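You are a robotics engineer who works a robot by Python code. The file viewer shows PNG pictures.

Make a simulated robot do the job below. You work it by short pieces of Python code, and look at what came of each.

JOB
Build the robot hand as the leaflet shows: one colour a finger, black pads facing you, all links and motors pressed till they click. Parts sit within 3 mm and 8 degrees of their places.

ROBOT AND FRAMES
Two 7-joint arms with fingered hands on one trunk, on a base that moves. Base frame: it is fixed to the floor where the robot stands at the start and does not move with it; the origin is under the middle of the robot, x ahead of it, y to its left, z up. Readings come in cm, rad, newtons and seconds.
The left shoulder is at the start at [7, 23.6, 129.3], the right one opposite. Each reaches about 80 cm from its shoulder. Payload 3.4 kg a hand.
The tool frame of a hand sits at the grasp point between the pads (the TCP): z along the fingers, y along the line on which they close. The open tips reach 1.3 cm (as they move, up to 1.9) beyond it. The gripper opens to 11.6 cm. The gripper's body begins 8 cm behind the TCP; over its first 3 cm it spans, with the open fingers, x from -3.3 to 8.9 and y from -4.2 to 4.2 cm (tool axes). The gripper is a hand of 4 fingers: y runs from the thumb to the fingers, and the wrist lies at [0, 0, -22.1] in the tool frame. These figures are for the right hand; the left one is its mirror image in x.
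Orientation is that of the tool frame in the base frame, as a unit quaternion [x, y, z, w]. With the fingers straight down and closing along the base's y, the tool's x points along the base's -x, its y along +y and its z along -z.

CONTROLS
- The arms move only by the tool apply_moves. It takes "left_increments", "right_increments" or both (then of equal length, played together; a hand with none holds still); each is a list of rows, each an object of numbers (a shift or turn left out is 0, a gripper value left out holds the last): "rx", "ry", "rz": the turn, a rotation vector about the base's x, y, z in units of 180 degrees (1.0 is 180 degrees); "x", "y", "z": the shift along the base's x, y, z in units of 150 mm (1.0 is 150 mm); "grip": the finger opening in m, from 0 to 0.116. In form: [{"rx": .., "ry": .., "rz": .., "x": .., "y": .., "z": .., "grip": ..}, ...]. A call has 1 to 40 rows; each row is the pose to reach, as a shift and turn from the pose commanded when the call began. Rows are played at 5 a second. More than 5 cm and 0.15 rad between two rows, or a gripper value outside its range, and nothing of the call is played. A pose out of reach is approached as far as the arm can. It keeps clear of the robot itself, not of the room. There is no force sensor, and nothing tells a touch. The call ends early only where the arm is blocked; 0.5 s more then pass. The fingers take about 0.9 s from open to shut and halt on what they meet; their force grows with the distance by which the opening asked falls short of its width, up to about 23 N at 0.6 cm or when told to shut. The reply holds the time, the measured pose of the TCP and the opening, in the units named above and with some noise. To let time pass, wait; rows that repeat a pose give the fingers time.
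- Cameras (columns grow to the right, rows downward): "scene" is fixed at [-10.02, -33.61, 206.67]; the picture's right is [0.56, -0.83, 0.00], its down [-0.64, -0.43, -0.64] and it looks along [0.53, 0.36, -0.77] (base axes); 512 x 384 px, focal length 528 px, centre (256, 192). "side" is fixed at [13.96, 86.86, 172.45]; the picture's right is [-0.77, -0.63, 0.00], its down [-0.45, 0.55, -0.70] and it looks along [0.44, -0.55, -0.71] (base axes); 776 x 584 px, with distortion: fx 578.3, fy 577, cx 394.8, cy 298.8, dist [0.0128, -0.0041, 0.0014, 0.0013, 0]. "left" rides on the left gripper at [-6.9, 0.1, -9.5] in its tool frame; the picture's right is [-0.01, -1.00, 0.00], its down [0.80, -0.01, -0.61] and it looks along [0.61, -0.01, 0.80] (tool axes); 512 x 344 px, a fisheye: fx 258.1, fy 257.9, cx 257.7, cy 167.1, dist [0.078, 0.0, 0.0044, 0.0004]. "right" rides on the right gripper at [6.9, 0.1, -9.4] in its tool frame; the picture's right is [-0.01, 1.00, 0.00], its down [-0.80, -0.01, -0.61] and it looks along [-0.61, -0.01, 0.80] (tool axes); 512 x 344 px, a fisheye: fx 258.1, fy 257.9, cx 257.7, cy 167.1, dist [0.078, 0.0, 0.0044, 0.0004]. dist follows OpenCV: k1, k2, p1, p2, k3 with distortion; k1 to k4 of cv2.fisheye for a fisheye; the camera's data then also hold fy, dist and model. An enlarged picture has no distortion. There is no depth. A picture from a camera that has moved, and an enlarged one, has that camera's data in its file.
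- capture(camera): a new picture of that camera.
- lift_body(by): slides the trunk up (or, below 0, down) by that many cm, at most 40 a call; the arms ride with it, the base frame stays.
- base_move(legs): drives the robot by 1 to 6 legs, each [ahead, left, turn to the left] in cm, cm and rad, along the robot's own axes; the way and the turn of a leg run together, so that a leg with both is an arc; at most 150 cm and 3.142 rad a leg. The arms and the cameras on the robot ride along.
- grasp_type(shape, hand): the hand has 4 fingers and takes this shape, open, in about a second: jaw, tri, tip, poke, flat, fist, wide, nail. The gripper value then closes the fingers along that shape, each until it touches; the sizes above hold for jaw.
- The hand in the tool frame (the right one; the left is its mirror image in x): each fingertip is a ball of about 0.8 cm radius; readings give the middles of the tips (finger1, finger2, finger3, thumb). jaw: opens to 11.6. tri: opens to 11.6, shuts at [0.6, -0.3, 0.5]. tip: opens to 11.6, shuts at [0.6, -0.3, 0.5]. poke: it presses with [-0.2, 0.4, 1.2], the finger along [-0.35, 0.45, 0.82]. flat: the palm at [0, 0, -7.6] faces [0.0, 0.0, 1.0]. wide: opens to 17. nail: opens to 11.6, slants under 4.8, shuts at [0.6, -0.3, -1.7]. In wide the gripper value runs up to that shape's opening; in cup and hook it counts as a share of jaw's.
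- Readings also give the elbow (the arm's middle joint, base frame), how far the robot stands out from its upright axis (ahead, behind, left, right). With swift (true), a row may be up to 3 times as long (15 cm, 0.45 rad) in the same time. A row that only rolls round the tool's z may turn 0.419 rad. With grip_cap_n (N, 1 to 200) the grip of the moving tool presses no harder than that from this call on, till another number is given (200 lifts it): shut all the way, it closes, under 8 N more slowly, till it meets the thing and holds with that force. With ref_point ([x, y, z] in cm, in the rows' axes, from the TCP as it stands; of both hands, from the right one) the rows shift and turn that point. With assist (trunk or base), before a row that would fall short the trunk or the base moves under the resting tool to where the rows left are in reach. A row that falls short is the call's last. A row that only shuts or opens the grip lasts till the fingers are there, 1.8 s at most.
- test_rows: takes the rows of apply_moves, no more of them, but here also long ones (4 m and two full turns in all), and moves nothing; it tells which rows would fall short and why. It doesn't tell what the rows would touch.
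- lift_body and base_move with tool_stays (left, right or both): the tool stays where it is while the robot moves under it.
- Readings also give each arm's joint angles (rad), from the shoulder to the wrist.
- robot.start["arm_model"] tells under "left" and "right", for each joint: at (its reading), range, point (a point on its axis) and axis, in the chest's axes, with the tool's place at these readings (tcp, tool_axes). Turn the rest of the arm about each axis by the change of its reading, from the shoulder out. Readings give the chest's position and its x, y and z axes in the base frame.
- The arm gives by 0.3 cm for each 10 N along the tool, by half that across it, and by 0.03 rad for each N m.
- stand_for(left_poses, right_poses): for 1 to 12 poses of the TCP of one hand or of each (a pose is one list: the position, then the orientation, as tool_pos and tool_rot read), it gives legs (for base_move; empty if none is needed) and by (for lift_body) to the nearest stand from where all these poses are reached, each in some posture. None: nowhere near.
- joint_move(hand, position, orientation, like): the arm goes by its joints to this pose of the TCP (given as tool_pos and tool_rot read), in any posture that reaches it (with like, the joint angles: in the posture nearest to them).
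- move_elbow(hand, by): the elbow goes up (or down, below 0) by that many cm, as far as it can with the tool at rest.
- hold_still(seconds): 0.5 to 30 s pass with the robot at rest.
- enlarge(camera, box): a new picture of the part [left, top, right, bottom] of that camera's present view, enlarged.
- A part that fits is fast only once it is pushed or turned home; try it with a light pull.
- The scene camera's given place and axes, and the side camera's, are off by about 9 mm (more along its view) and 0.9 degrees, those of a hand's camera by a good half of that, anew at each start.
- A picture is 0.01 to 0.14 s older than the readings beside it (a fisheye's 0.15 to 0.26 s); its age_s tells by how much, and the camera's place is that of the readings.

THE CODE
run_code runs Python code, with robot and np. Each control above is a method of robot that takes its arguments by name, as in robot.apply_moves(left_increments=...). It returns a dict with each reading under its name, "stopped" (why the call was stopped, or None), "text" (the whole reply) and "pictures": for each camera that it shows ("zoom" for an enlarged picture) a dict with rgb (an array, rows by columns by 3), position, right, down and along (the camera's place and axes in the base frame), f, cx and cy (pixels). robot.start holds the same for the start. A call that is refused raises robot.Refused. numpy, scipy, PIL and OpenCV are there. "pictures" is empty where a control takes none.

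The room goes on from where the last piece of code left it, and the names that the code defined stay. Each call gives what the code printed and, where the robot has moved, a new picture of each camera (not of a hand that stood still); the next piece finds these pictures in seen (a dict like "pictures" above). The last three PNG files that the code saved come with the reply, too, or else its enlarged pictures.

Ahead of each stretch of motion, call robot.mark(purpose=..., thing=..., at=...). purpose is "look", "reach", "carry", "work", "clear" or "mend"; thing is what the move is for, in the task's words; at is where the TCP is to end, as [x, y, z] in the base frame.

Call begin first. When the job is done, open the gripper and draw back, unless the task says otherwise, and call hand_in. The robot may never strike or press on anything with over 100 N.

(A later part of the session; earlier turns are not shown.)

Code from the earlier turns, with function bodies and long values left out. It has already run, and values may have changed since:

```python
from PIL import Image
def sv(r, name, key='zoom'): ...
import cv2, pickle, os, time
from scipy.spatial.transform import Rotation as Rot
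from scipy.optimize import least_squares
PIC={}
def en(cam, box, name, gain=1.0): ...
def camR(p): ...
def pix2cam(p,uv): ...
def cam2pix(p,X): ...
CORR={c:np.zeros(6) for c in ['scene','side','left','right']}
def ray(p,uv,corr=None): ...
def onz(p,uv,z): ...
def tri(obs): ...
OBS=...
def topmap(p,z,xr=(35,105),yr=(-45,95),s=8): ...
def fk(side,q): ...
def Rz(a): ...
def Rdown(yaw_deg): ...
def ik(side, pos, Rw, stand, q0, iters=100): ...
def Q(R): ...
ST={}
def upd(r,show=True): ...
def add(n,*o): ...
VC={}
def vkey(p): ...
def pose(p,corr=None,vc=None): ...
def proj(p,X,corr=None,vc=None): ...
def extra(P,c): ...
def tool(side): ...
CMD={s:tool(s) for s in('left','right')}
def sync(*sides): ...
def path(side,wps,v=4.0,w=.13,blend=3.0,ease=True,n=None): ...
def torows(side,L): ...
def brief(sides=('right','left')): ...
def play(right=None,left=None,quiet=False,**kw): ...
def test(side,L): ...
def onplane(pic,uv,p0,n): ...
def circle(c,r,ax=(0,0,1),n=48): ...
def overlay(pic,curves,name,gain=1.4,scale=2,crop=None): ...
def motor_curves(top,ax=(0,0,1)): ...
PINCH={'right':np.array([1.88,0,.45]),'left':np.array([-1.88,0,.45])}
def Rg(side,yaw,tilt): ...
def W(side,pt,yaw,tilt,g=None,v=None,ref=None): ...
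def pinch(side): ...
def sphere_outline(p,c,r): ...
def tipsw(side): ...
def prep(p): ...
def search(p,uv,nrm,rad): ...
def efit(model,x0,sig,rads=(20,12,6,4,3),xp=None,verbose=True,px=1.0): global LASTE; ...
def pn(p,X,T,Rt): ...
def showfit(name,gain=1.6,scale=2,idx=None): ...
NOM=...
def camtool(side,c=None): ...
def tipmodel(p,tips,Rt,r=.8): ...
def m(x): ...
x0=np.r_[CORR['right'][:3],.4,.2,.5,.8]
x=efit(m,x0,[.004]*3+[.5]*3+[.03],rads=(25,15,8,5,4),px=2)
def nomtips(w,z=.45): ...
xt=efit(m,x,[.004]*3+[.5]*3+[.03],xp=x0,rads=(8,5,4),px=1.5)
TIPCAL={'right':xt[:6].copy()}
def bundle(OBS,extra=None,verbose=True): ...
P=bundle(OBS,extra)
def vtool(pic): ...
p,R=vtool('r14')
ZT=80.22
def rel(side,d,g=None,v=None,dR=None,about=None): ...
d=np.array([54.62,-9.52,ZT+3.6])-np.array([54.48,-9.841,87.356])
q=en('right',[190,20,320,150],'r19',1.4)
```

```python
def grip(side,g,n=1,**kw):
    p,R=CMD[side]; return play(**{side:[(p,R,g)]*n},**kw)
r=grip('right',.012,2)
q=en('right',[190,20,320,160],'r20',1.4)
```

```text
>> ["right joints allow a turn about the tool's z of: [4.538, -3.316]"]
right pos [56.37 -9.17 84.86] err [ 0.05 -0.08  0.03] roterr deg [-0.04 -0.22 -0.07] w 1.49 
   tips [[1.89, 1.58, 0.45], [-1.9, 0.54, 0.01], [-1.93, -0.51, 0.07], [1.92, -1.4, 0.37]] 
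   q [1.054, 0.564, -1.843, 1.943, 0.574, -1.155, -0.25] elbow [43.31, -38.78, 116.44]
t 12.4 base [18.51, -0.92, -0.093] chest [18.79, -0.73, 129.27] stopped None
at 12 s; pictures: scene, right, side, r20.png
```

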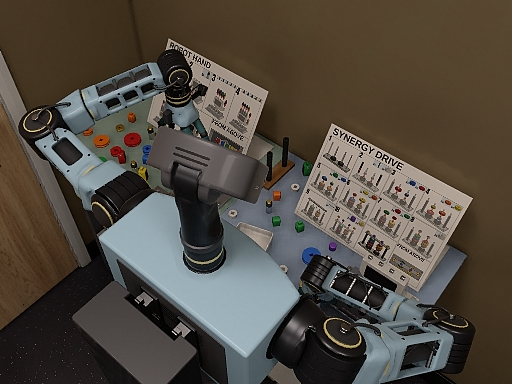

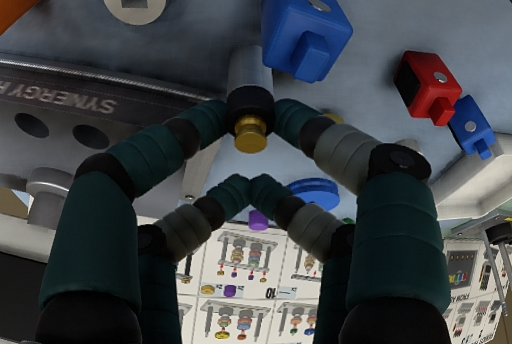

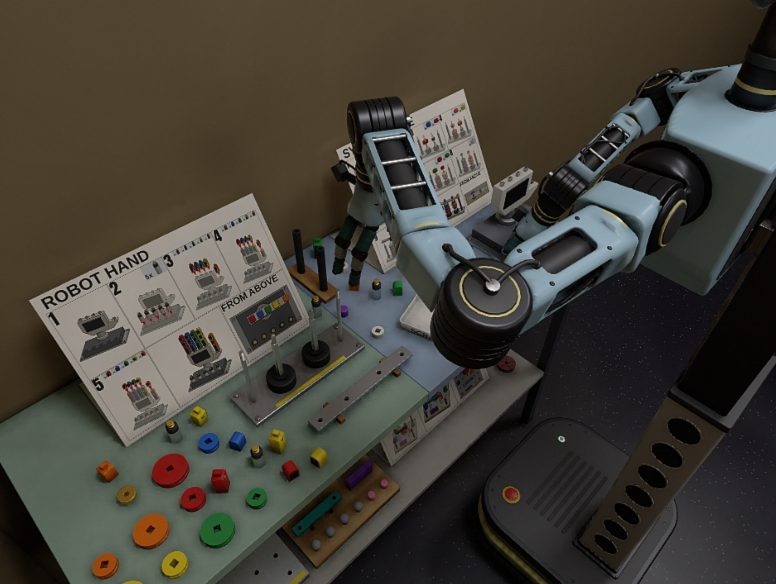

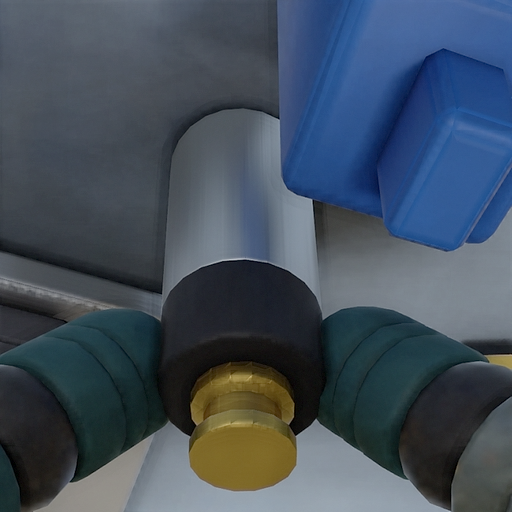

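```python
def Rt_d(p,d):
    R,t=pose(p); return R@Rot.from_rotvec(d[:3]).as_matrix().T, t+d[3:]
def fingermask(p,uv,w=1.5):
    """True where the pixel is not covered by own fingers"""
    if p['cam'] not in NOM: return np.ones(len(uv),bool)
    w=p.get('w',w); R,t=camtool(p['cam']); d=pix2cam(p,np.clip(uv,-300,900))@R; d/=np.linalg.norm(d,axis=1)[:,None]
    ok=np.ones(len(uv),bool); s=1 if p['cam']=='right' else -1
    for xx,ww in((1.88*s,w),(-1.88*s,w if w>2.2 else -.4)):
        for sg in(1,-1):
            y=ww/2+.78; a=np.array([xx,sg*y,.42]); b=np.array([xx,sg*(3.6+.5*y),-3.4]); c=np.array([xx,sg*3,-8])
            for u0,u1,r0,r1 in((a,b,.87,1.25),(b,c,1.3,1.4)):
                for f in np.linspace(0,1,12):
                    X=u0+(u1-u0)*f-t; ok&=np.linalg.norm(X-d*(d@X)[:,None],axis=1)>r0+(r1-r0)*f
    return ok
def en(cam, box, name, gain=1.0, save=True):
    r=robot.enlarge(camera=cam, box=[int(round(b)) for b in box])
    p=dict(r['pictures']['zoom']); p['cam']=cam
    if cam in NOM: p['w']=ST[cam+'_width']; p['tool']=tool(cam)
    PIC[name]=p
    if save:
        im=p['rgb']
        if gain!=1: im=(255*np.clip((im/255.)**(1/gain),0,1)).astype(np.uint8)
        Image.fromarray(im).save(name+'.png')
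    return p
for k,w in dict(r0=11.6,r1=11.6,r2=11.6,r3=11.6,r4=11.6,r5=11.6,r6=11.6,r7=11.6,r8=4.46,r9=4.46,r10=4.46,r11=4.46,r12=2.8,r13=2.8,r14=3.06,r15=3.06,r16=3.06,r17=3.06,r18=3.06,r19=3.06,r20=1.49).items(): PIC[k]['w']=w
MD=dict(r=.99,hc=3.0,ht=4.15,H=5.1,rg=.59)
def motor_pts(b,ax,t,D=MD):
    ax=ax/np.linalg.norm(ax); v=t-b; e1=v-ax*(v@ax); dist=np.linalg.norm(e1); e1/=dist; e2=np.cross(ax,e1)
    X=[];T=[];a0=np.arccos(D['r']/dist)
    def arc(h,r,lo,hi,n):
        th=np.linspace(lo,hi,n)[:,None]; X.append(b+ax*h+r*(e1*np.cos(th)+e2*np.sin(th))); T.append(-e1*np.sin(th)+e2*np.cos(th))
    arc(0,D['r'],-a0*.95,a0*.95,25); arc(D['hc'],D['r'],-a0*.9,a0*.9,25); arc(D['H']-.03,D['rg'],np.pi/2,1.5*np.pi,21)
    for s in(1,-1):
        h=np.linspace(.2,D['ht']-.2,20)[:,None]; X.append(b+ax*h+D['r']*(e1*np.cos(a0)+s*e2*np.sin(a0))); T.append(np.tile(ax,(20,1)))
    return np.vstack(X),np.vstack(T)
def feat(p,X,T,Rt,ok=None,mask=True):
    uv,n=pn(p,X,T,Rt); ok=np.ones(len(X),bool) if ok is None else ok
    key=('fm',len(X),tuple(np.round(uv[0]/2)),tuple(np.round(uv[-1]/2)))
    if mask:
        if key not in p: p[key]=fingermask(p,uv)
        ok=ok&p[key]
    return (p,uv,n,ok&((X-Rt[1])@Rt[0][2]>1))
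def ring(c,r,n=36):
    th=np.linspace(0,2*np.pi,n,endpoint=False); return np.array(c)+r*np.c_[np.cos(th),np.sin(th),0*th],np.c_[-np.sin(th),np.cos(th),0*th]
def axv(a,b): return np.array([a,b,1.])/np.sqrt(1+a*a+b*b)
pics=['r8','r12','r14','r19','r5']
def m(x):
    D=dict(r=x[3],hc=x[4],ht=4.15,H=x[5],rg=x[6]); out=[]
    for k in pics:
        Rt=Rt_d(PIC[k],np.r_[0,0,0,x[7:10]] if k=='r19' else np.zeros(6))
        out.append(feat(PIC[k],*motor_pts(x[:3],axv(0,0),Rt[1],D),Rt))
    return out
xm=efit(m,[54.62,-9.52,ZT,.99,3.0,5.1,.59,0,0,0],[.1,.1,.1,.05,.1,.1,.05,.15,.15,.15],rads=(8,5,3,3),px=1.2)
showfit('o1',scale=1,idx=[1,2,3])
pics2=['r0','r4','r5','r9','r13','r17','r15','s6','s7']
def holes(x): return [np.array([x[0]+(2-i)*x[4]*np.sin(-x[3]),x[1]+(2-i)*x[4]*np.cos(x[3]),x[2]]) for i in range(5)]
def m(x):
    out=[]
    for k in pics2:
        XT=[ring(c,x[5]) for c in holes(x)]
        out.append(feat(PIC[k],np.vstack([a for a,b in XT]),np.vstack([b for a,b in XT]),pose(PIC[k])))
    return out
xh=efit(m,[58.34,-20.91,83.1,np.radians(-5.5),3.62,1.07],[.1,.1,.1,.01,.05,.05],rads=(6,4,3,3),px=1.2)
showfit('o2',scale=1,idx=[1,4,5]); print(np.degrees(xh[3]),holes(xh))
```

```text
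fit n 504 inl 498 rms 0.76 x [54.644 -9.53  80.229  0.985  3.027  5.14   0.583  0.037 -0.004  0.068] sd [0.008 0.003 0.028 0.003 0.02  0.029 0.008 0.025 0.007 0.032]
fit n 974 inl 951 rms 0.8 x [ 58.358 -20.921  83.103  -0.097   3.612   1.052] sd [0.01  0.012 0.015 0.001 0.005 0.004]
-5.558801151547917 [array([ 59.057, -13.731,  83.103]), array([ 58.707, -17.326,  83.103]), array([ 58.358, -20.921,  83.103]), array([ 58.008, -24.516,  83.103]), array([ 57.658, -28.112,  83.103])]
at 12 s; pictures: o1.png, o2.png
```

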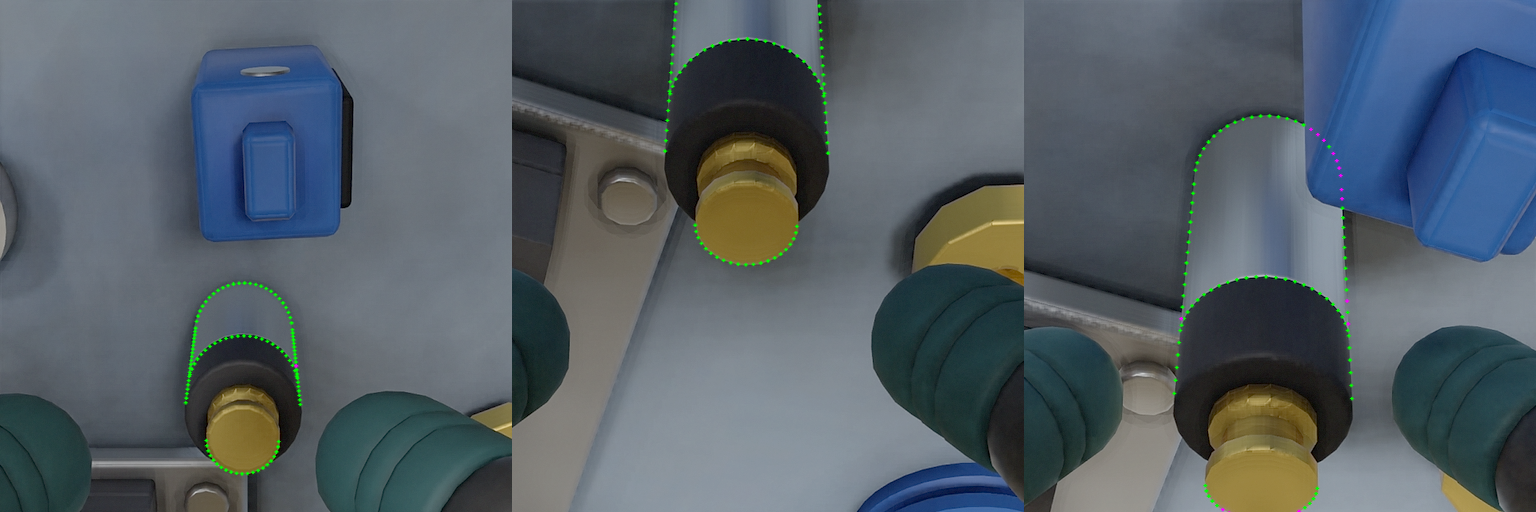

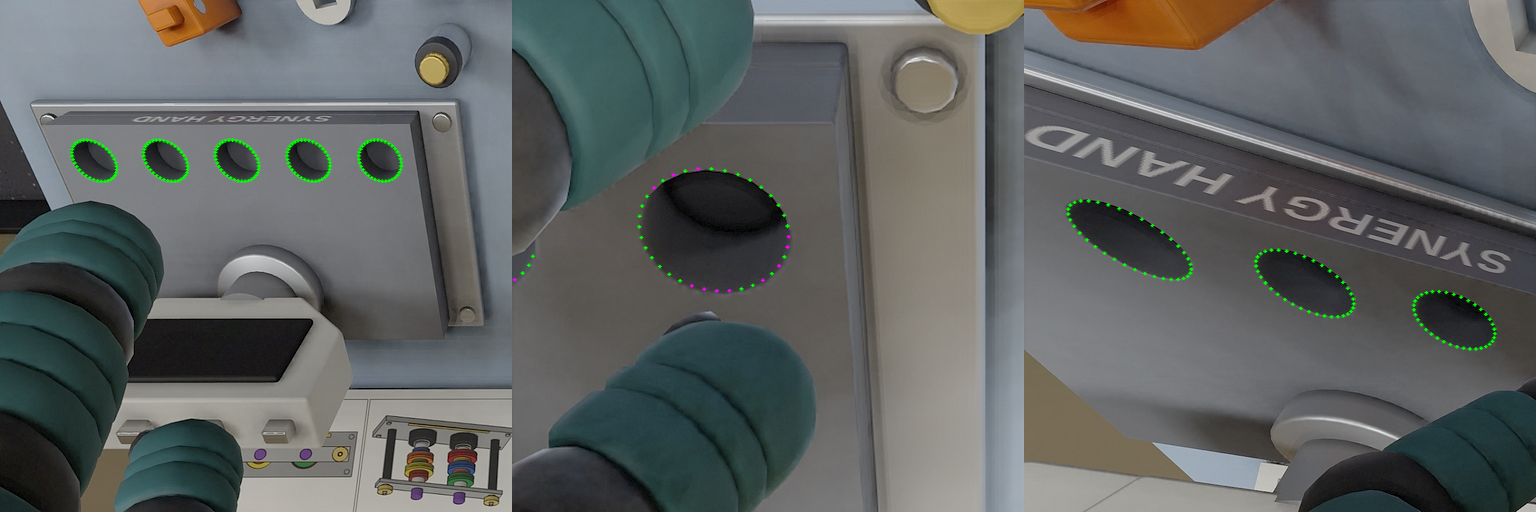

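```python
MD.update(r=.985,hc=3.03,H=5.14,rg=.583); HOLE=holes(xh); HR=1.052; TH=np.degrees(xh[3]); ZT=80.23
EX=np.array([np.cos(xh[3]),np.sin(xh[3]),0]); EY=np.array([-EX[1],EX[0],0])
print('hole floor',onplane(PIC['r13'],(215,232),HOLE[0]+EX*1.03,EX))
def inhand_motor(pics,x0,sig=(.15,.15,.15,.05,.05),rads=(12,8,5,3,3)):
    """motor pose in the tool frame: pinch-height point + axis tilt"""
    side=PIC[pics[0]]['cam']; Rt=camtool(side); c0,ax0=x0
    def dec(x):
        ax=Rot.from_rotvec(np.cross(ax0,[0,1,0])*x[3]+np.array([0,1,0])*x[4]).apply(ax0)
        return c0+ax0*3.6+x[:3]-ax*3.6,ax
    def m(x): return [feat(PIC[k],*motor_pts(*dec(x),Rt[1]),Rt) for k in pics]
    x=efit(m,np.zeros(5),sig,rads=rads,px=1.2)
    return dec(x)
p,R=vtool('r20'); IH={}
IH['right']=inhand_motor(['r20'],(R.T@(xm[:3]-p),R.T@[0,0,1.]))
b,ax=IH['right']; print(b,ax,'world',p+R@b,R@ax,'grip pt',b+3.6*ax)
robot.mark(purpose='carry',thing='motor 1',at=[59.3,-28.4,86])
tgt=HOLE[4]+[0,0,.7]
L=path('right',[rel('right',[0,0,4.6],v=2.5),W('right',tgt+[0,0,1.0],-10,20,ref=b,v=3.5),W('right',tgt,-10,20,ref=b,v=1)])
r=play(right=L)
en('right',[190,20,320,160],'a1',1.5); en('right',[200,0,440,150],'a2',1.5)
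```

```text
hole floor [ 60.069 -13.968  81.636]
fit n 91 inl 89 rms 0.32 x [ 0.095  0.041 -0.102  0.022 -0.009] sd [0.015 0.005 0.032 0.003 0.005]
[3.309 0.035 3.644] [-0.335  0.021 -0.942] world [54.564 -9.593 80.293] [-0.014  0.019  1.   ] grip pt [2.105 0.109 0.252]
>> ["right joints allow a turn about the tool's z of: [4.538, -3.142]"]
right pos [ 59.6  -28.63  88.43] err [ 0.11 -0.16  0.07] roterr deg [ 0.04 -0.01 -0.13] w 1.38 
   tips [[1.89, 1.58, 0.45], [-1.82, 0.78, 0.12], [-1.84, -0.71, 0.06], [1.87, -1.47, 0.34]] 
   q [1.112, 1.087, -1.747, 2.054, 0.71, -1.061, -0.236] elbow [34.75, -48.95, 122.34]
t 14.9 base [18.51, -0.92, -0.093] chest [18.78, -0.87, 129.39] stopped None
at 15 s; pictures: scene, right, side, a1.png, a2.png
```

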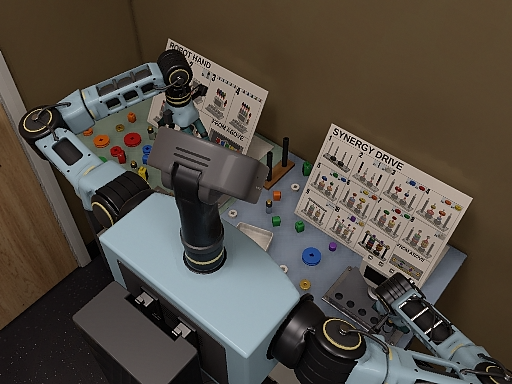

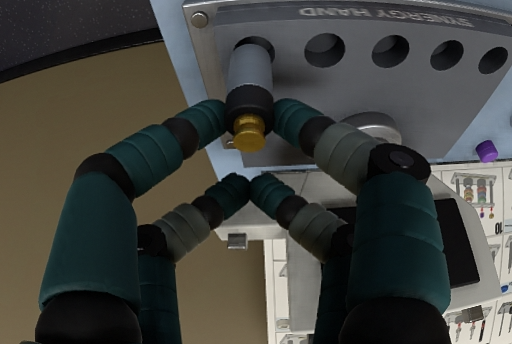

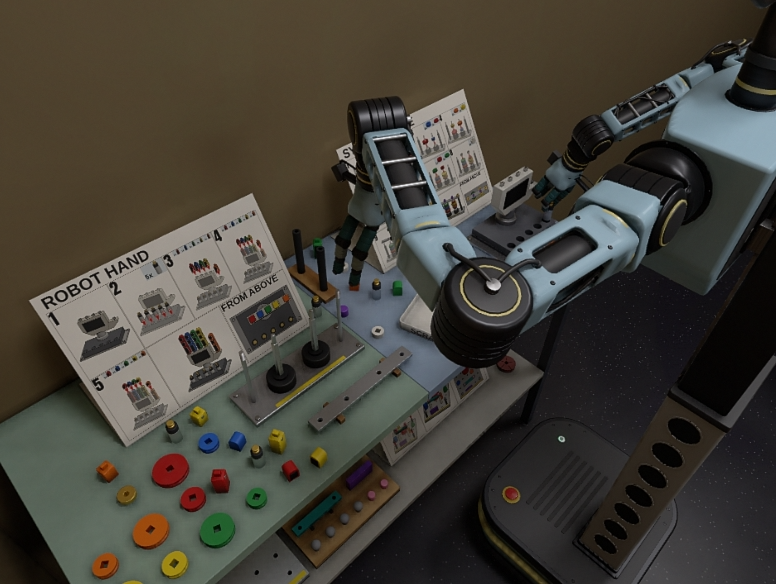

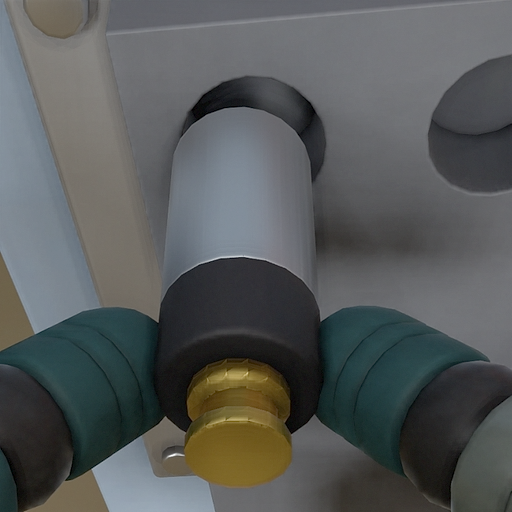

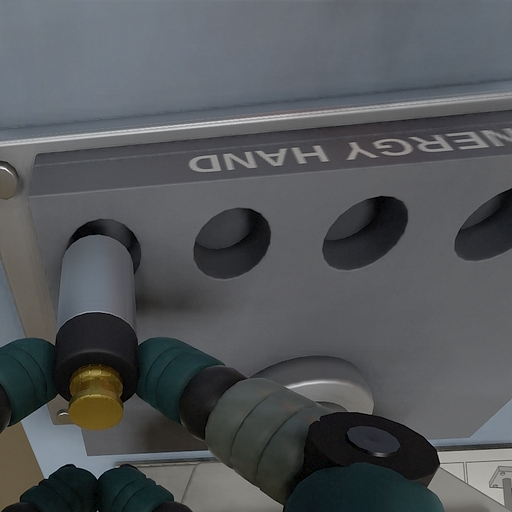

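```python
def cyl_occ(X,t,b,ax,r,h):
    """True if the ray t->X passes through cylinder"""
    d=X-t; D=np.linalg.norm(d,axis=1); d=d/D[:,None]; occ=np.zeros(len(X),bool)
    s=np.linspace(0,1,160)[None,:,None]*(D[:,None,None]-.05); Y=t+d[:,None,:]*s-b
    z=Y@ax; rr=np.linalg.norm(Y-z[...,None]*ax,axis=-1)
    return ((z>-.05)&(z<h)&(rr<r)).any(1)
FILLED=[]
def locate_holes(pics,held=None,rads=(16,10,5,3,3)):
    side=PIC[pics[0]]['cam']; VC.pop(vkey(PIC[pics[0]]),None)
    p,R=vtool(pics[0]); t0=pose(PIC[pics[0]])[1]
    free=[i for i in range(5) if i not in FILLED]
    XT=[ring(HOLE[i],HR,48) for i in free]; X=np.vstack([a for a,b in XT]);T=np.vstack([b for a,b in XT])
    ok=np.ones(len(X),bool)
    if held is not None: ok&=~cyl_occ(X,t0,p+R@held[0],R@held[1],1.2,5)
    for i in FILLED: ok&=~cyl_occ(X,t0,HOLE[i]-[0,0,1.5],np.array([0,0,1.]),1.15,5)
    def m(x):
        out=[]
        for k in pics:
            Rt=Rt_d(PIC[k],x); out.append(feat(PIC[k],X,T,Rt,ok))
            for i in FILLED:
                Xm,Tm=motor_pts(HOLE[i]-[0,0,HD],np.array([0,0,1.]),Rt[1]); out.append(feat(PIC[k],Xm,Tm,Rt,Xm[:,2]>HOLE[i][2]+.1))
        return out
    x=efit(m,np.zeros(6),[.0015]*3+[.15]*3,rads=rads,px=1.2)
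    setview(pics[0],Rt_d(PIC[pics[0]],x)); return x
def setview(k,Rt):
    p=PIC[k]; VC.pop(vkey(p),None); R=camR(p); u,_,vt=np.linalg.svd(R); R=u@vt
    VC[vkey(p)]=np.r_[Rot.from_matrix(Rt[0]@R.T).as_rotvec(),R@(Rt[1]-p['position'])]-CORR[p['cam']]
HD=1.5
IH['right']=inhand_motor(['a1'],IH['right']); showfit('o1',scale=1)
locate_holes(['a1','a2'],IH['right']); showfit('o2',scale=1)
p,R=vtool('a1'); b,ax=IH['right']; print('bottom-hole',p+R@b-HOLE[4],'axis',R@ax,'grip pt',b+3.6*ax)
def enat(cam,X,name,half=None,gain=1.4,save=True):
    base=PIC[cam+'0']; uv=proj(base,X)[0]; H,Wd=base['rgb'].shape[:2]
    hw=half or Wd/12; hh=hw*H/Wd
    return en(cam,[uv[0]-hw,uv[1]-hh,uv[0]+hw,uv[1]+hh],name,gain,save)
enat('side',HOLE[4],'a3',save=False)
overlay('a3',motor_curves(p+R@(b+5.14*ax),R@ax)+[circle(h,HR) for h in HOLE],'o3',crop=(250,130,550,400),scale=3)
```

```text
fit n 99 inl 97 rms 0.29 x [ 0.011 -0.033  0.057 -0.014 -0.001] sd [0.015 0.006 0.033 0.003 0.005]
fit n 186 inl 186 rms 0.48 x [-0.001  0.     0.002 -0.064 -0.012  0.091] sd [0.001 0.001 0.001 0.022 0.021 0.028]
bottom-hole [-0.088 -0.154  0.726] axis [-0.009  0.008  1.   ] grip pt [2.116 0.076 0.309]
at 15 s; pictures: o1.png, o2.png, o3.png
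```

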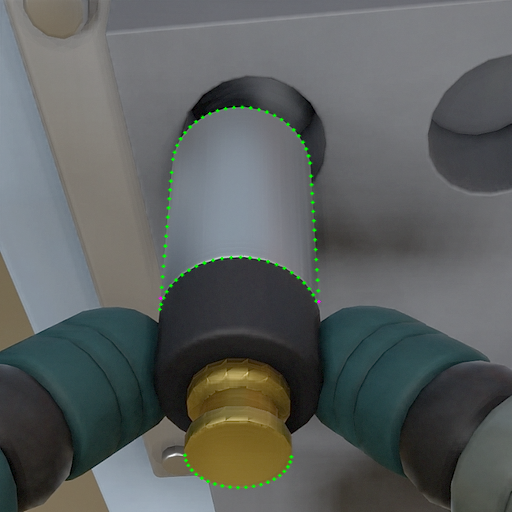

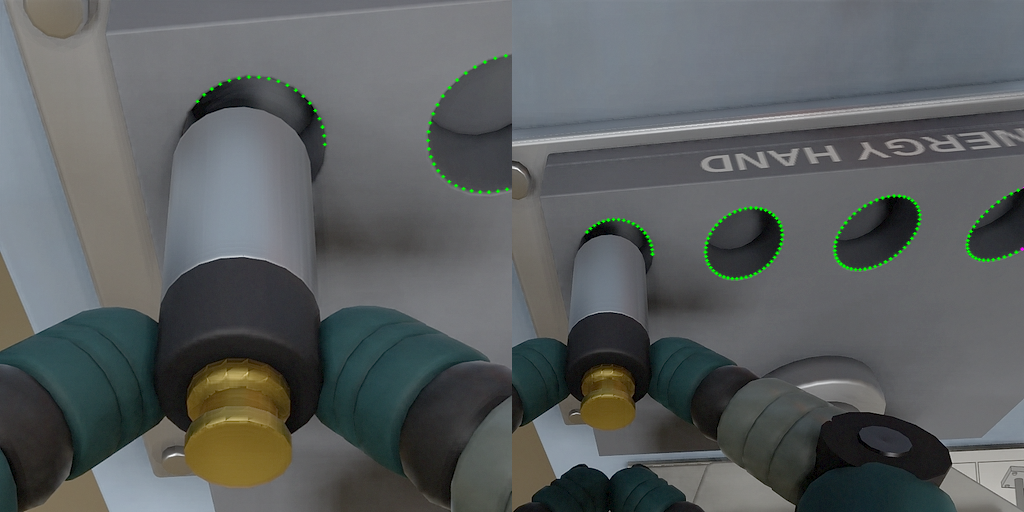

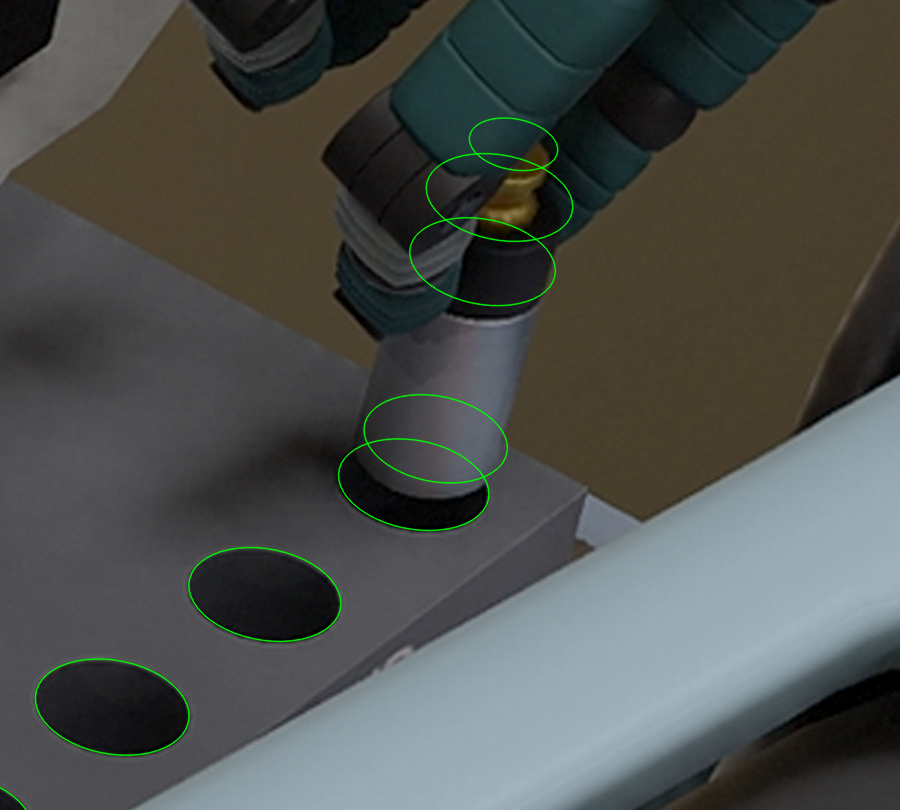

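```python
def m(x):
    D=dict(MD,r=x[5],rg=x[5]*.592); out=[]
    Rt=Rt_d(PIC['a1'],np.r_[0,0,0,x[6:9]]); X,T=motor_pts(x[:3],axv(*x[3:5]),Rt[1],D); out.append(feat(PIC['a1'],X,T,Rt))
    for k in ['a1','a2']:
        Rt=Rt_d(PIC[k],np.r_[0,0,0,x[6:9]])
        XT=[ring(HOLE[i],HR,48) for i in range(5)]; Xh=np.vstack([a for a,b in XT]);Th=np.vstack([b for a,b in XT])
        out.append(feat(PIC[k],Xh,Th,Rt,okh))
    Rt=pose(PIC['a3']); X,T=motor_pts(x[:3],axv(*x[3:5]),Rt[1],D); ok=(X[:,2]<x[2]+2.0); ok[25:50]=(np.arange(25)>8); out.append(feat(PIC['a3'],X,T,Rt,ok))
    return out
Xh=np.vstack([ring(HOLE[i],HR,48)[0] for i in range(5)]); okh=~cyl_occ(Xh,pose(PIC['a1'])[1],p+R@b,R@ax,1.2,5)
x=efit(m,np.r_[p+R@b+[.12,0,-.16],0,0,1.0,0,0,0],[.2,.2,.2,.03,.03,.03,.1,.1,.1],rads=(6,4,3,3),px=1.0)
showfit('o1',scale=2,idx=[2]); print(x[:3]-HOLE[4], 'grip pt',R.T@(x[:3]+3.6*axv(*x[3:5])-p-x[6:9]))
```

```text
fit n 344 inl 328 rms 0.65 x [ 57.677 -28.279  83.674   0.001   0.005   1.006   0.015   0.007  -0.026] sd [0.017 0.011 0.024 0.004 0.002 0.006 0.013 0.006 0.019]
[ 0.019 -0.167  0.571] grip pt [2.036 0.071 0.475]
at 15 s; pictures: o1.png
```

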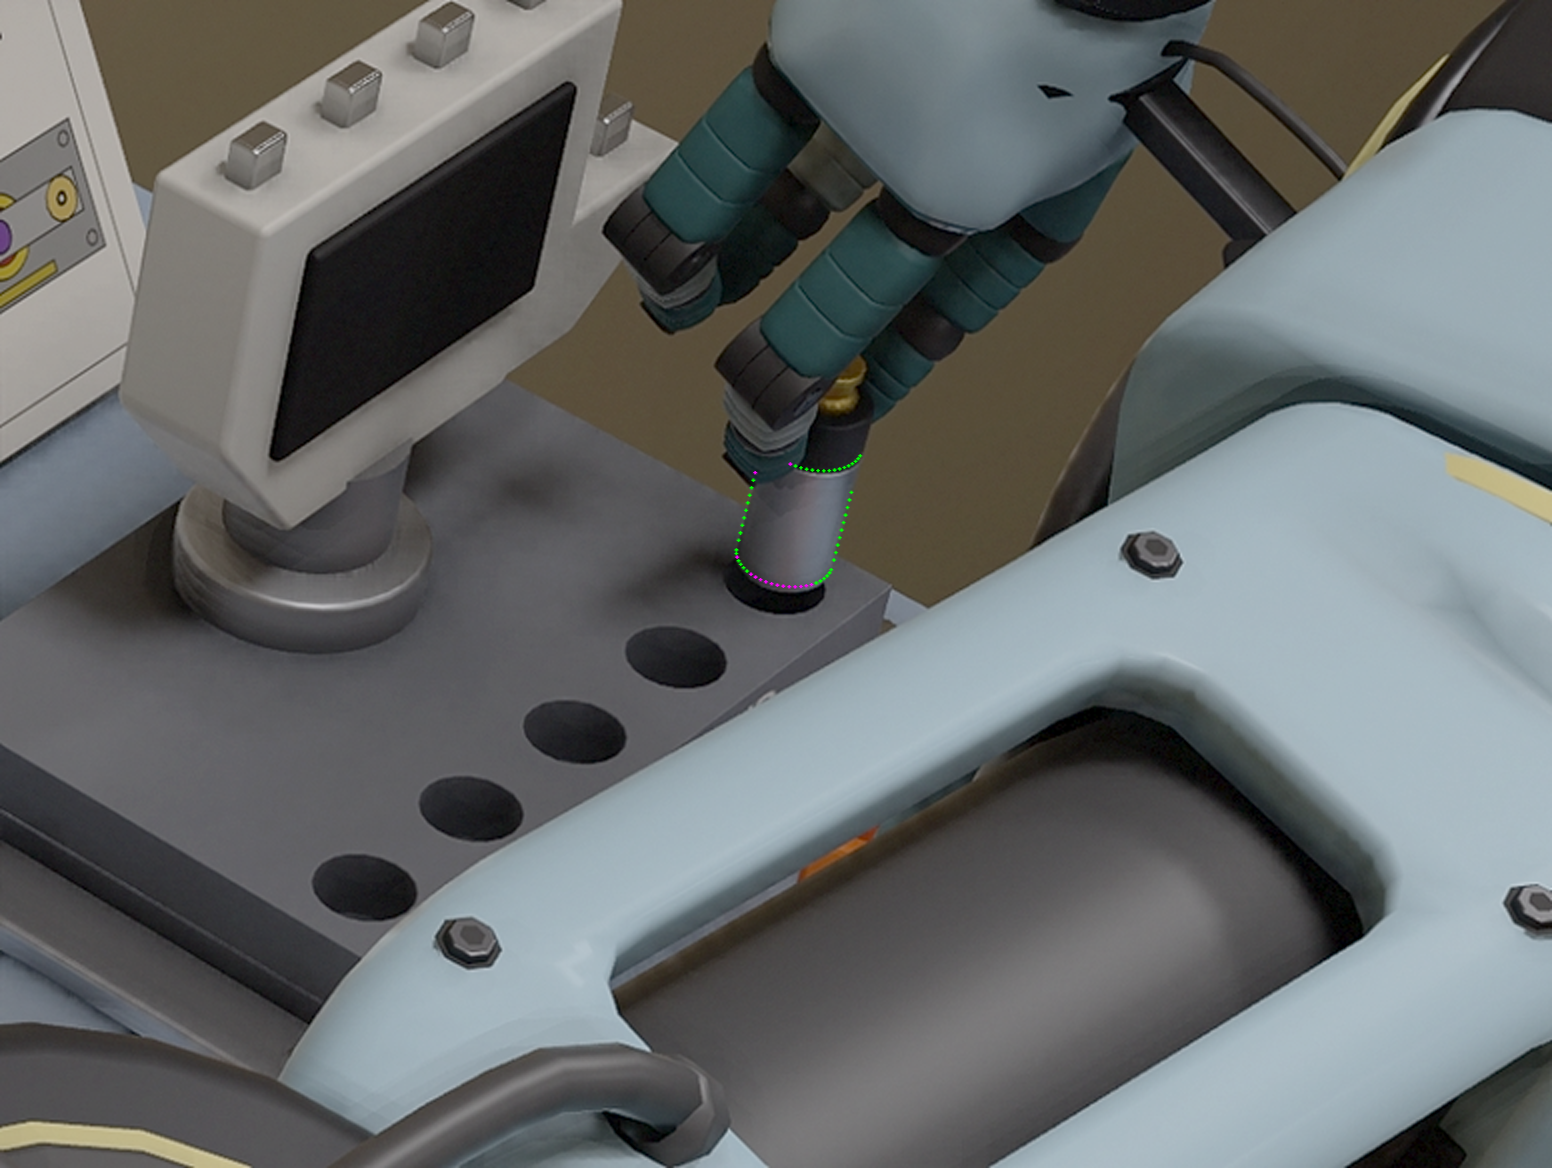

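```python
MD.update(r=1.0,rg=.592,hc=3.03,H=5.16)
r=play(right=path('right',[rel('right',[-.03,.17,-.35])],n=2))
def meas_motor(i,side='right',use_side=True,show=True):
    a=en(side,[190,20,320,160],'a1',save=False); en(side,[60,0,440,170],'a2',save=False)
    IH[side]=inhand_motor(['a1'],IH[side])
    locate_holes(['a1','a2'],IH[side])
    p,R=vtool('a1'); b,ax=IH[side]; e=p+R@b-HOLE[i]
    print('bottom-hole',e,'axis',R@ax,'grip pt',b+3.6*ax,'vis-reading',p-tool(side)[0],'vis-cmd',p-CMD[side][0])
    cv=motor_curves(p+R@(b+5.14*ax),R@ax)[2:]+[(circle(h,HR),(255,255,0)) for h in HOLE]
    ims=[overlay('a1',cv,None,scale=1)]
    if use_side:
        enat('side',HOLE[i]+[0,0,1],'a3',save=False); ims.append(cv2.resize(overlay('a3',cv,None,crop=(288,192,488,392),scale=3),(512,512),interpolation=cv2.INTER_AREA))
    if show: Image.fromarray(np.hstack(ims)).save('o1.png')
    return e
e=meas_motor(4)
```

```text
>> ["right joints allow a turn about the tool's z of: [4.538, -3.142]"]
right pos [ 59.39 -28.41  88.04] err [-0.07 -0.11  0.03] roterr deg [ 0.06 -0.01 -0.24] w 1.38 
   tips [[1.89, 1.58, 0.45], [-1.82, 0.78, 0.12], [-1.84, -0.71, 0.06], [1.87, -1.47, 0.34]] 
   q [1.105, 1.077, -1.749, 2.046, 0.7, -1.061, -0.225] elbow [34.79, -48.79, 121.91]
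t 16.0 base [18.51, -0.92, -0.093] chest [18.76, -0.88, 129.39] stopped None
fit n 99 inl 97 rms 0.28 x [-0.061 -0.005  0.14  -0.     0.007] sd [0.015 0.006 0.033 0.003 0.005]
fit n 146 inl 146 rms 0.24 x [ 0.    -0.    -0.     0.017 -0.025  0.025] sd [0.001 0.001 0.001 0.03  0.022 0.04 ]
bottom-hole [ 0.021 -0.035  0.191] axis [-0.003  0.005  1.   ] grip pt [2.055 0.072 0.449] vis-reading [ 0.013 -0.104 -0.018] vis-cmd [-0.053 -0.214  0.013]
at 16 s; pictures: scene, right, side, o1.png
```

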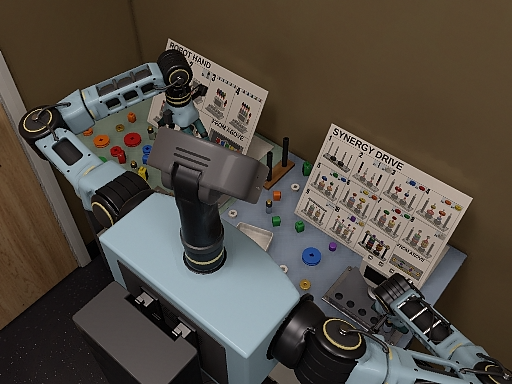

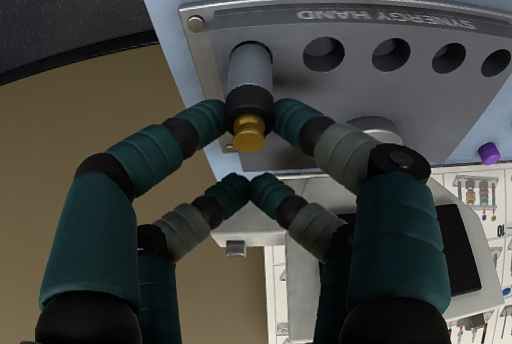

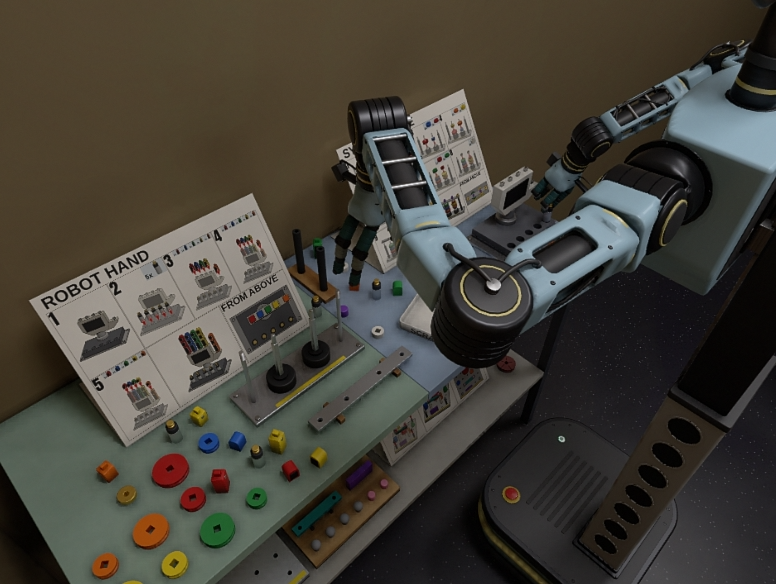

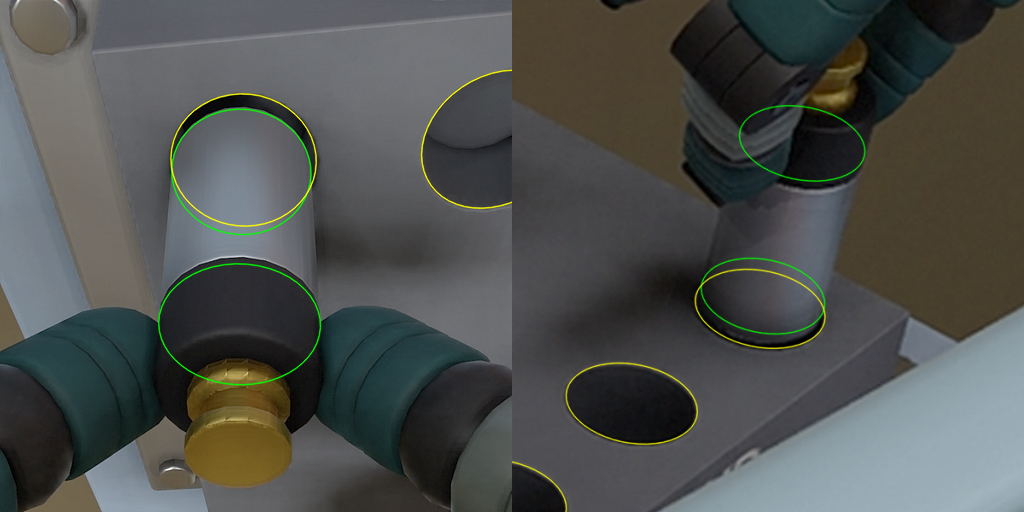

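```python
def motor_curves(top,ax=(0,0,1)):
    ax=np.array(ax,float);top=np.array(top)
    return [circle(top-ax*d,r,ax) for d,r in [(0,.59),(1.0,1.0),(5.14-3.03,1.0),(5.14,1.0)]]
def inhand_motor(pics,x0,sig=(.15,.15,.15,.05,.05),rads=(12,8,5,3,3),hmin=0):
    side=PIC[pics[0]]['cam']; Rt=camtool(side); c0,ax0=x0
    def dec(x):
        ax=Rot.from_rotvec(np.cross(ax0,[0,1,0])*x[3]+np.array([0,1,0])*x[4]).apply(ax0)
        return c0+ax0*3.6+x[:3]-ax*3.6,ax
    def m(x):
        b,ax=dec(x); X,T=motor_pts(b,ax,Rt[1]); return [feat(PIC[k],X,T,Rt,(X-b)@ax>hmin-1e-6) for k in pics]
    x=efit(m,np.zeros(5),sig,rads=rads,px=1.2)
    return dec(x)
def meas_motor(i,side='right',use_side=True,show=True,hmin=0):
    a=en(side,[190,20,320,160],'a1',save=False); en(side,[60,0,440,170],'a2',save=False)
    IH[side]=inhand_motor(['a1'],IH[side],hmin=hmin)
    locate_holes(['a1','a2'],IH[side])
    p,R=vtool('a1'); b,ax=IH[side]; e=p+R@b-HOLE[i]
    print('bottom-hole',e,'axis',R@ax,'grip pt',b+3.6*ax,'vis-reading',p-tool(side)[0],'vis-cmd',p-CMD[side][0])
    cv=motor_curves(p+R@(b+5.14*ax),R@ax)[2:]+[(circle(h,HR),(255,255,0)) for h in HOLE]
    ims=[overlay('a1',cv,None,scale=1)]
    if use_side:
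        enat('side',HOLE[i]+[0,0,1],'a3',save=False); ims.append(cv2.resize(overlay('a3',cv,None,crop=(288,192,488,392),scale=3),(512,512),interpolation=cv2.INTER_AREA))
    if show: Image.fromarray(np.hstack(ims)).save('o1.png')
    return e
robot.mark(purpose='work',thing='motor 1',at=[59.4,-28.4,86.2])
r=play(right=path('right',[rel('right',[-.04,.03,-.3]),rel('right',[-.04,.03,-1.6])],v=.45,ease=False))
e=meas_motor(4,hmin=1.6)
```

```text
>> ["right joints allow a turn about the tool's z of: [4.538, -3.142]"]
right pos [ 59.1  -28.3   86.52] err [-0.32 -0.03  0.11] roterr deg [ 0.06 -0.01 -0.24] w 1.37 
   tips [[1.89, 1.58, 0.45], [-1.96, 0.67, 0.17], [-1.84, -0.71, 0.06], [1.86, -1.44, 0.53]] 
   q [1.075, 1.056, -1.758, 2.011, 0.668, -1.033, -0.211] elbow [35.27, -48.46, 121.57]
t 17.3 base [18.51, -0.92, -0.093] chest [18.75, -0.86, 129.39] stopped None
fit n 58 inl 58 rms 0.32 x [-0.031 -0.033  0.011 -0.007 -0.01 ] sd [0.021 0.006 0.061 0.005 0.036]
fit n 137 inl 137 rms 0.23 x [ 0.     0.    -0.    -0.058 -0.01   0.01 ] sd [0.001 0.001 0.001 0.03  0.021 0.036]
bottom-hole [-0.027  0.006 -1.333] axis [-0.013 -0.001  1.   ] grip pt [2.024 0.039 0.46 ] vis-reading [ 0.193 -0.155 -0.025] vis-cmd [-0.124 -0.185  0.086]
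at 17 s; pictures: scene, right, side, o1.png
```

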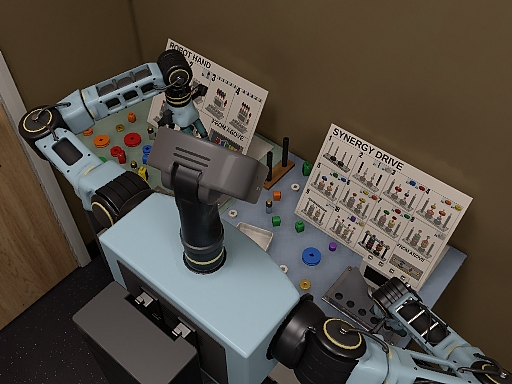

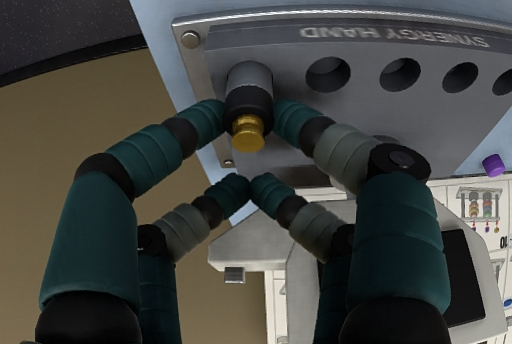

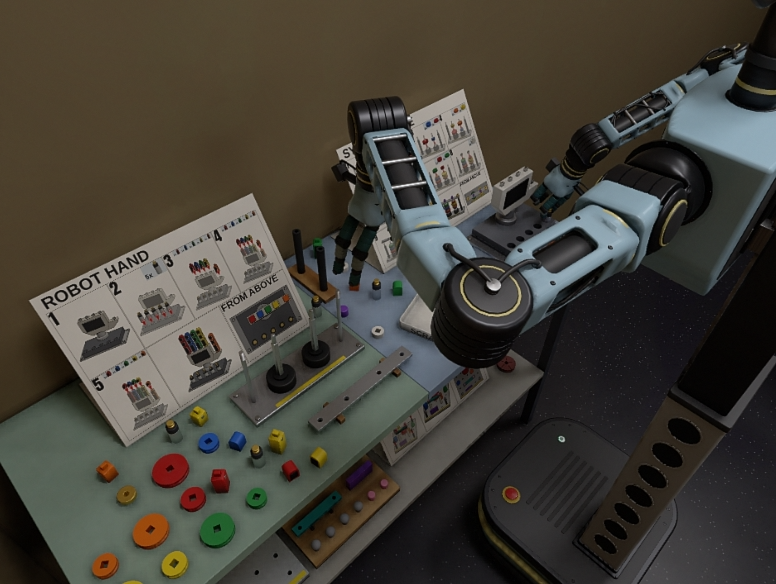

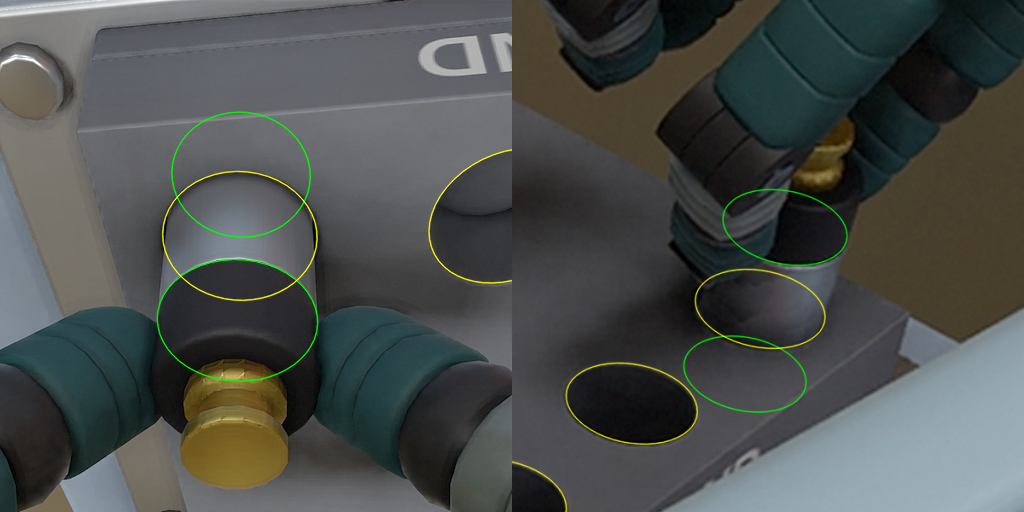

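```python
r=play(right=path('right',[rel('right',[0,0,-.7])],n=3,ease=False))
e=meas_motor(4,hmin=1.8)
```

```text
>> ["right joints allow a turn about the tool's z of: [4.538, -3.142]"]
right pos [ 59.3  -28.41  86.21] err [-0.12 -0.14  0.5 ] roterr deg [ 0.04 -0.01 -0.13] w 1.41 
   tips [[1.83, 1.5, 0.39], [-1.92, 0.59, 0.1], [-1.91, -0.52, 0.12], [1.78, -1.53, 0.38]] 
   q [1.068, 1.047, -1.758, 1.997, 0.665, -1.025, -0.213] elbow [35.3, -48.55, 121.22]
t 18.5 base [18.51, -0.92, -0.093] chest [18.73, -0.83, 129.4] stopped None
fit n 21 inl 19 rms 0.61 x [-0.007 -0.011 -0.021  0.002 -0.   ] sd [0.037 0.009 0.089 0.007 0.043]
fit n 134 inl 134 rms 0.27 x [ 0.    -0.    -0.    -0.001 -0.07   0.004] sd [0.001 0.001 0.001 0.029 0.02  0.035]
bottom-hole [ 0.014  0.001 -1.697] axis [-0.014  0.002  1.   ] grip pt [2.017 0.028 0.439] vis-reading [ 0.032 -0.027 -0.099] vis-cmd [-0.085 -0.168  0.402]
at 19 s; pictures: scene, right, side, o1.png
```

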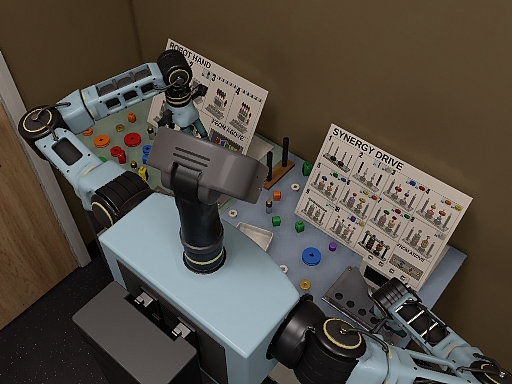

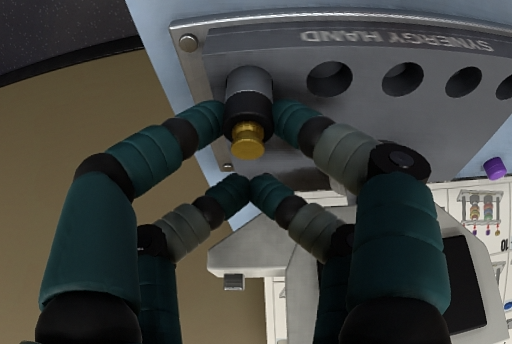

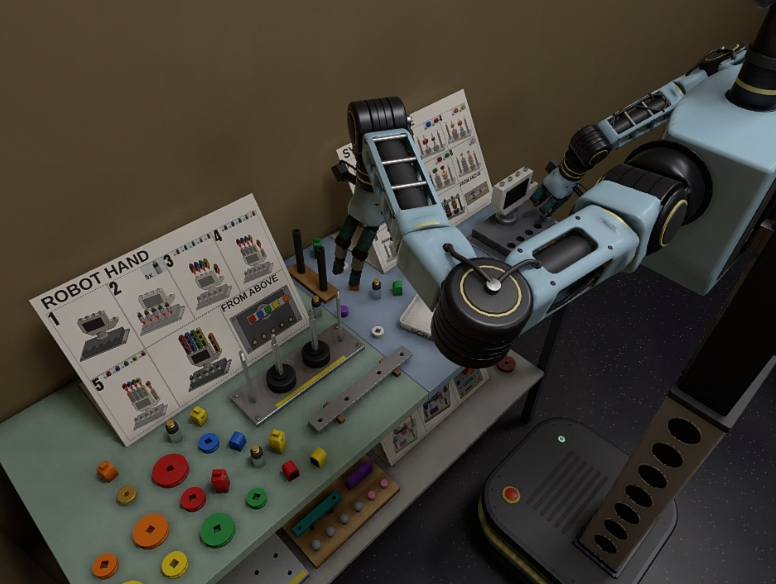

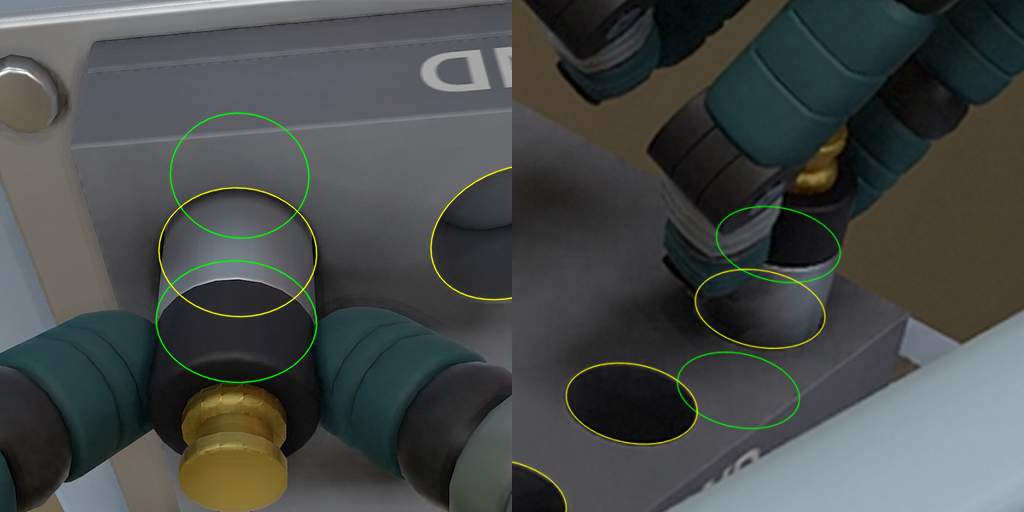

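```python
def motor_depth(i,pics,z0=-1.4,rads=(12,8,4,3)):
    def m(x):
        out=[]
        for k in pics:
            Rt=pose(PIC[k]); X,T=motor_pts(HOLE[i]+x[:3],axv(*x[3:5]),Rt[1]); out.append(feat(PIC[k],X,T,Rt,X[:,2]>HOLE[i][2]+.15))
        return out
    return efit(m,[0,0,z0,0,0],[.02,.02,.3,.01,.01],rads=rads)
x=motor_depth(4,['a1']); showfit('o1',scale=1)
en('right',[295,40,375,120],'a4',1.8)
def floor_m(x):
    out=[]
    for k in ['a4','a2']:
        Rt=pose(PIC[k])
        for i in (3,2):
            X,T=ring(HOLE[i]+[0,0,x[0]],HR,72); d=X-Rt[1]; Y=Rt[1]+d*((HOLE[i][2]-Rt[1][2])/d[:,2])[:,None]
            out.append(feat(PIC[k],X,T,Rt,np.linalg.norm(Y-HOLE[i],axis=1)<HR-.1))
    return out
efit(floor_m,[-1.5],[.3],rads=(12,6,3)); showfit('o2',scale=1,gain=2)
```

```text
fit n 46 inl 46 rms 0.32 x [-0.003  0.002 -1.408 -0.003  0.   ] sd [0.017 0.012 0.026 0.007 0.004]
fit n 57 inl 55 rms 0.49 x [-1.553] sd [0.007]
at 19 s; pictures: o1.png, a4.png, o2.png
```

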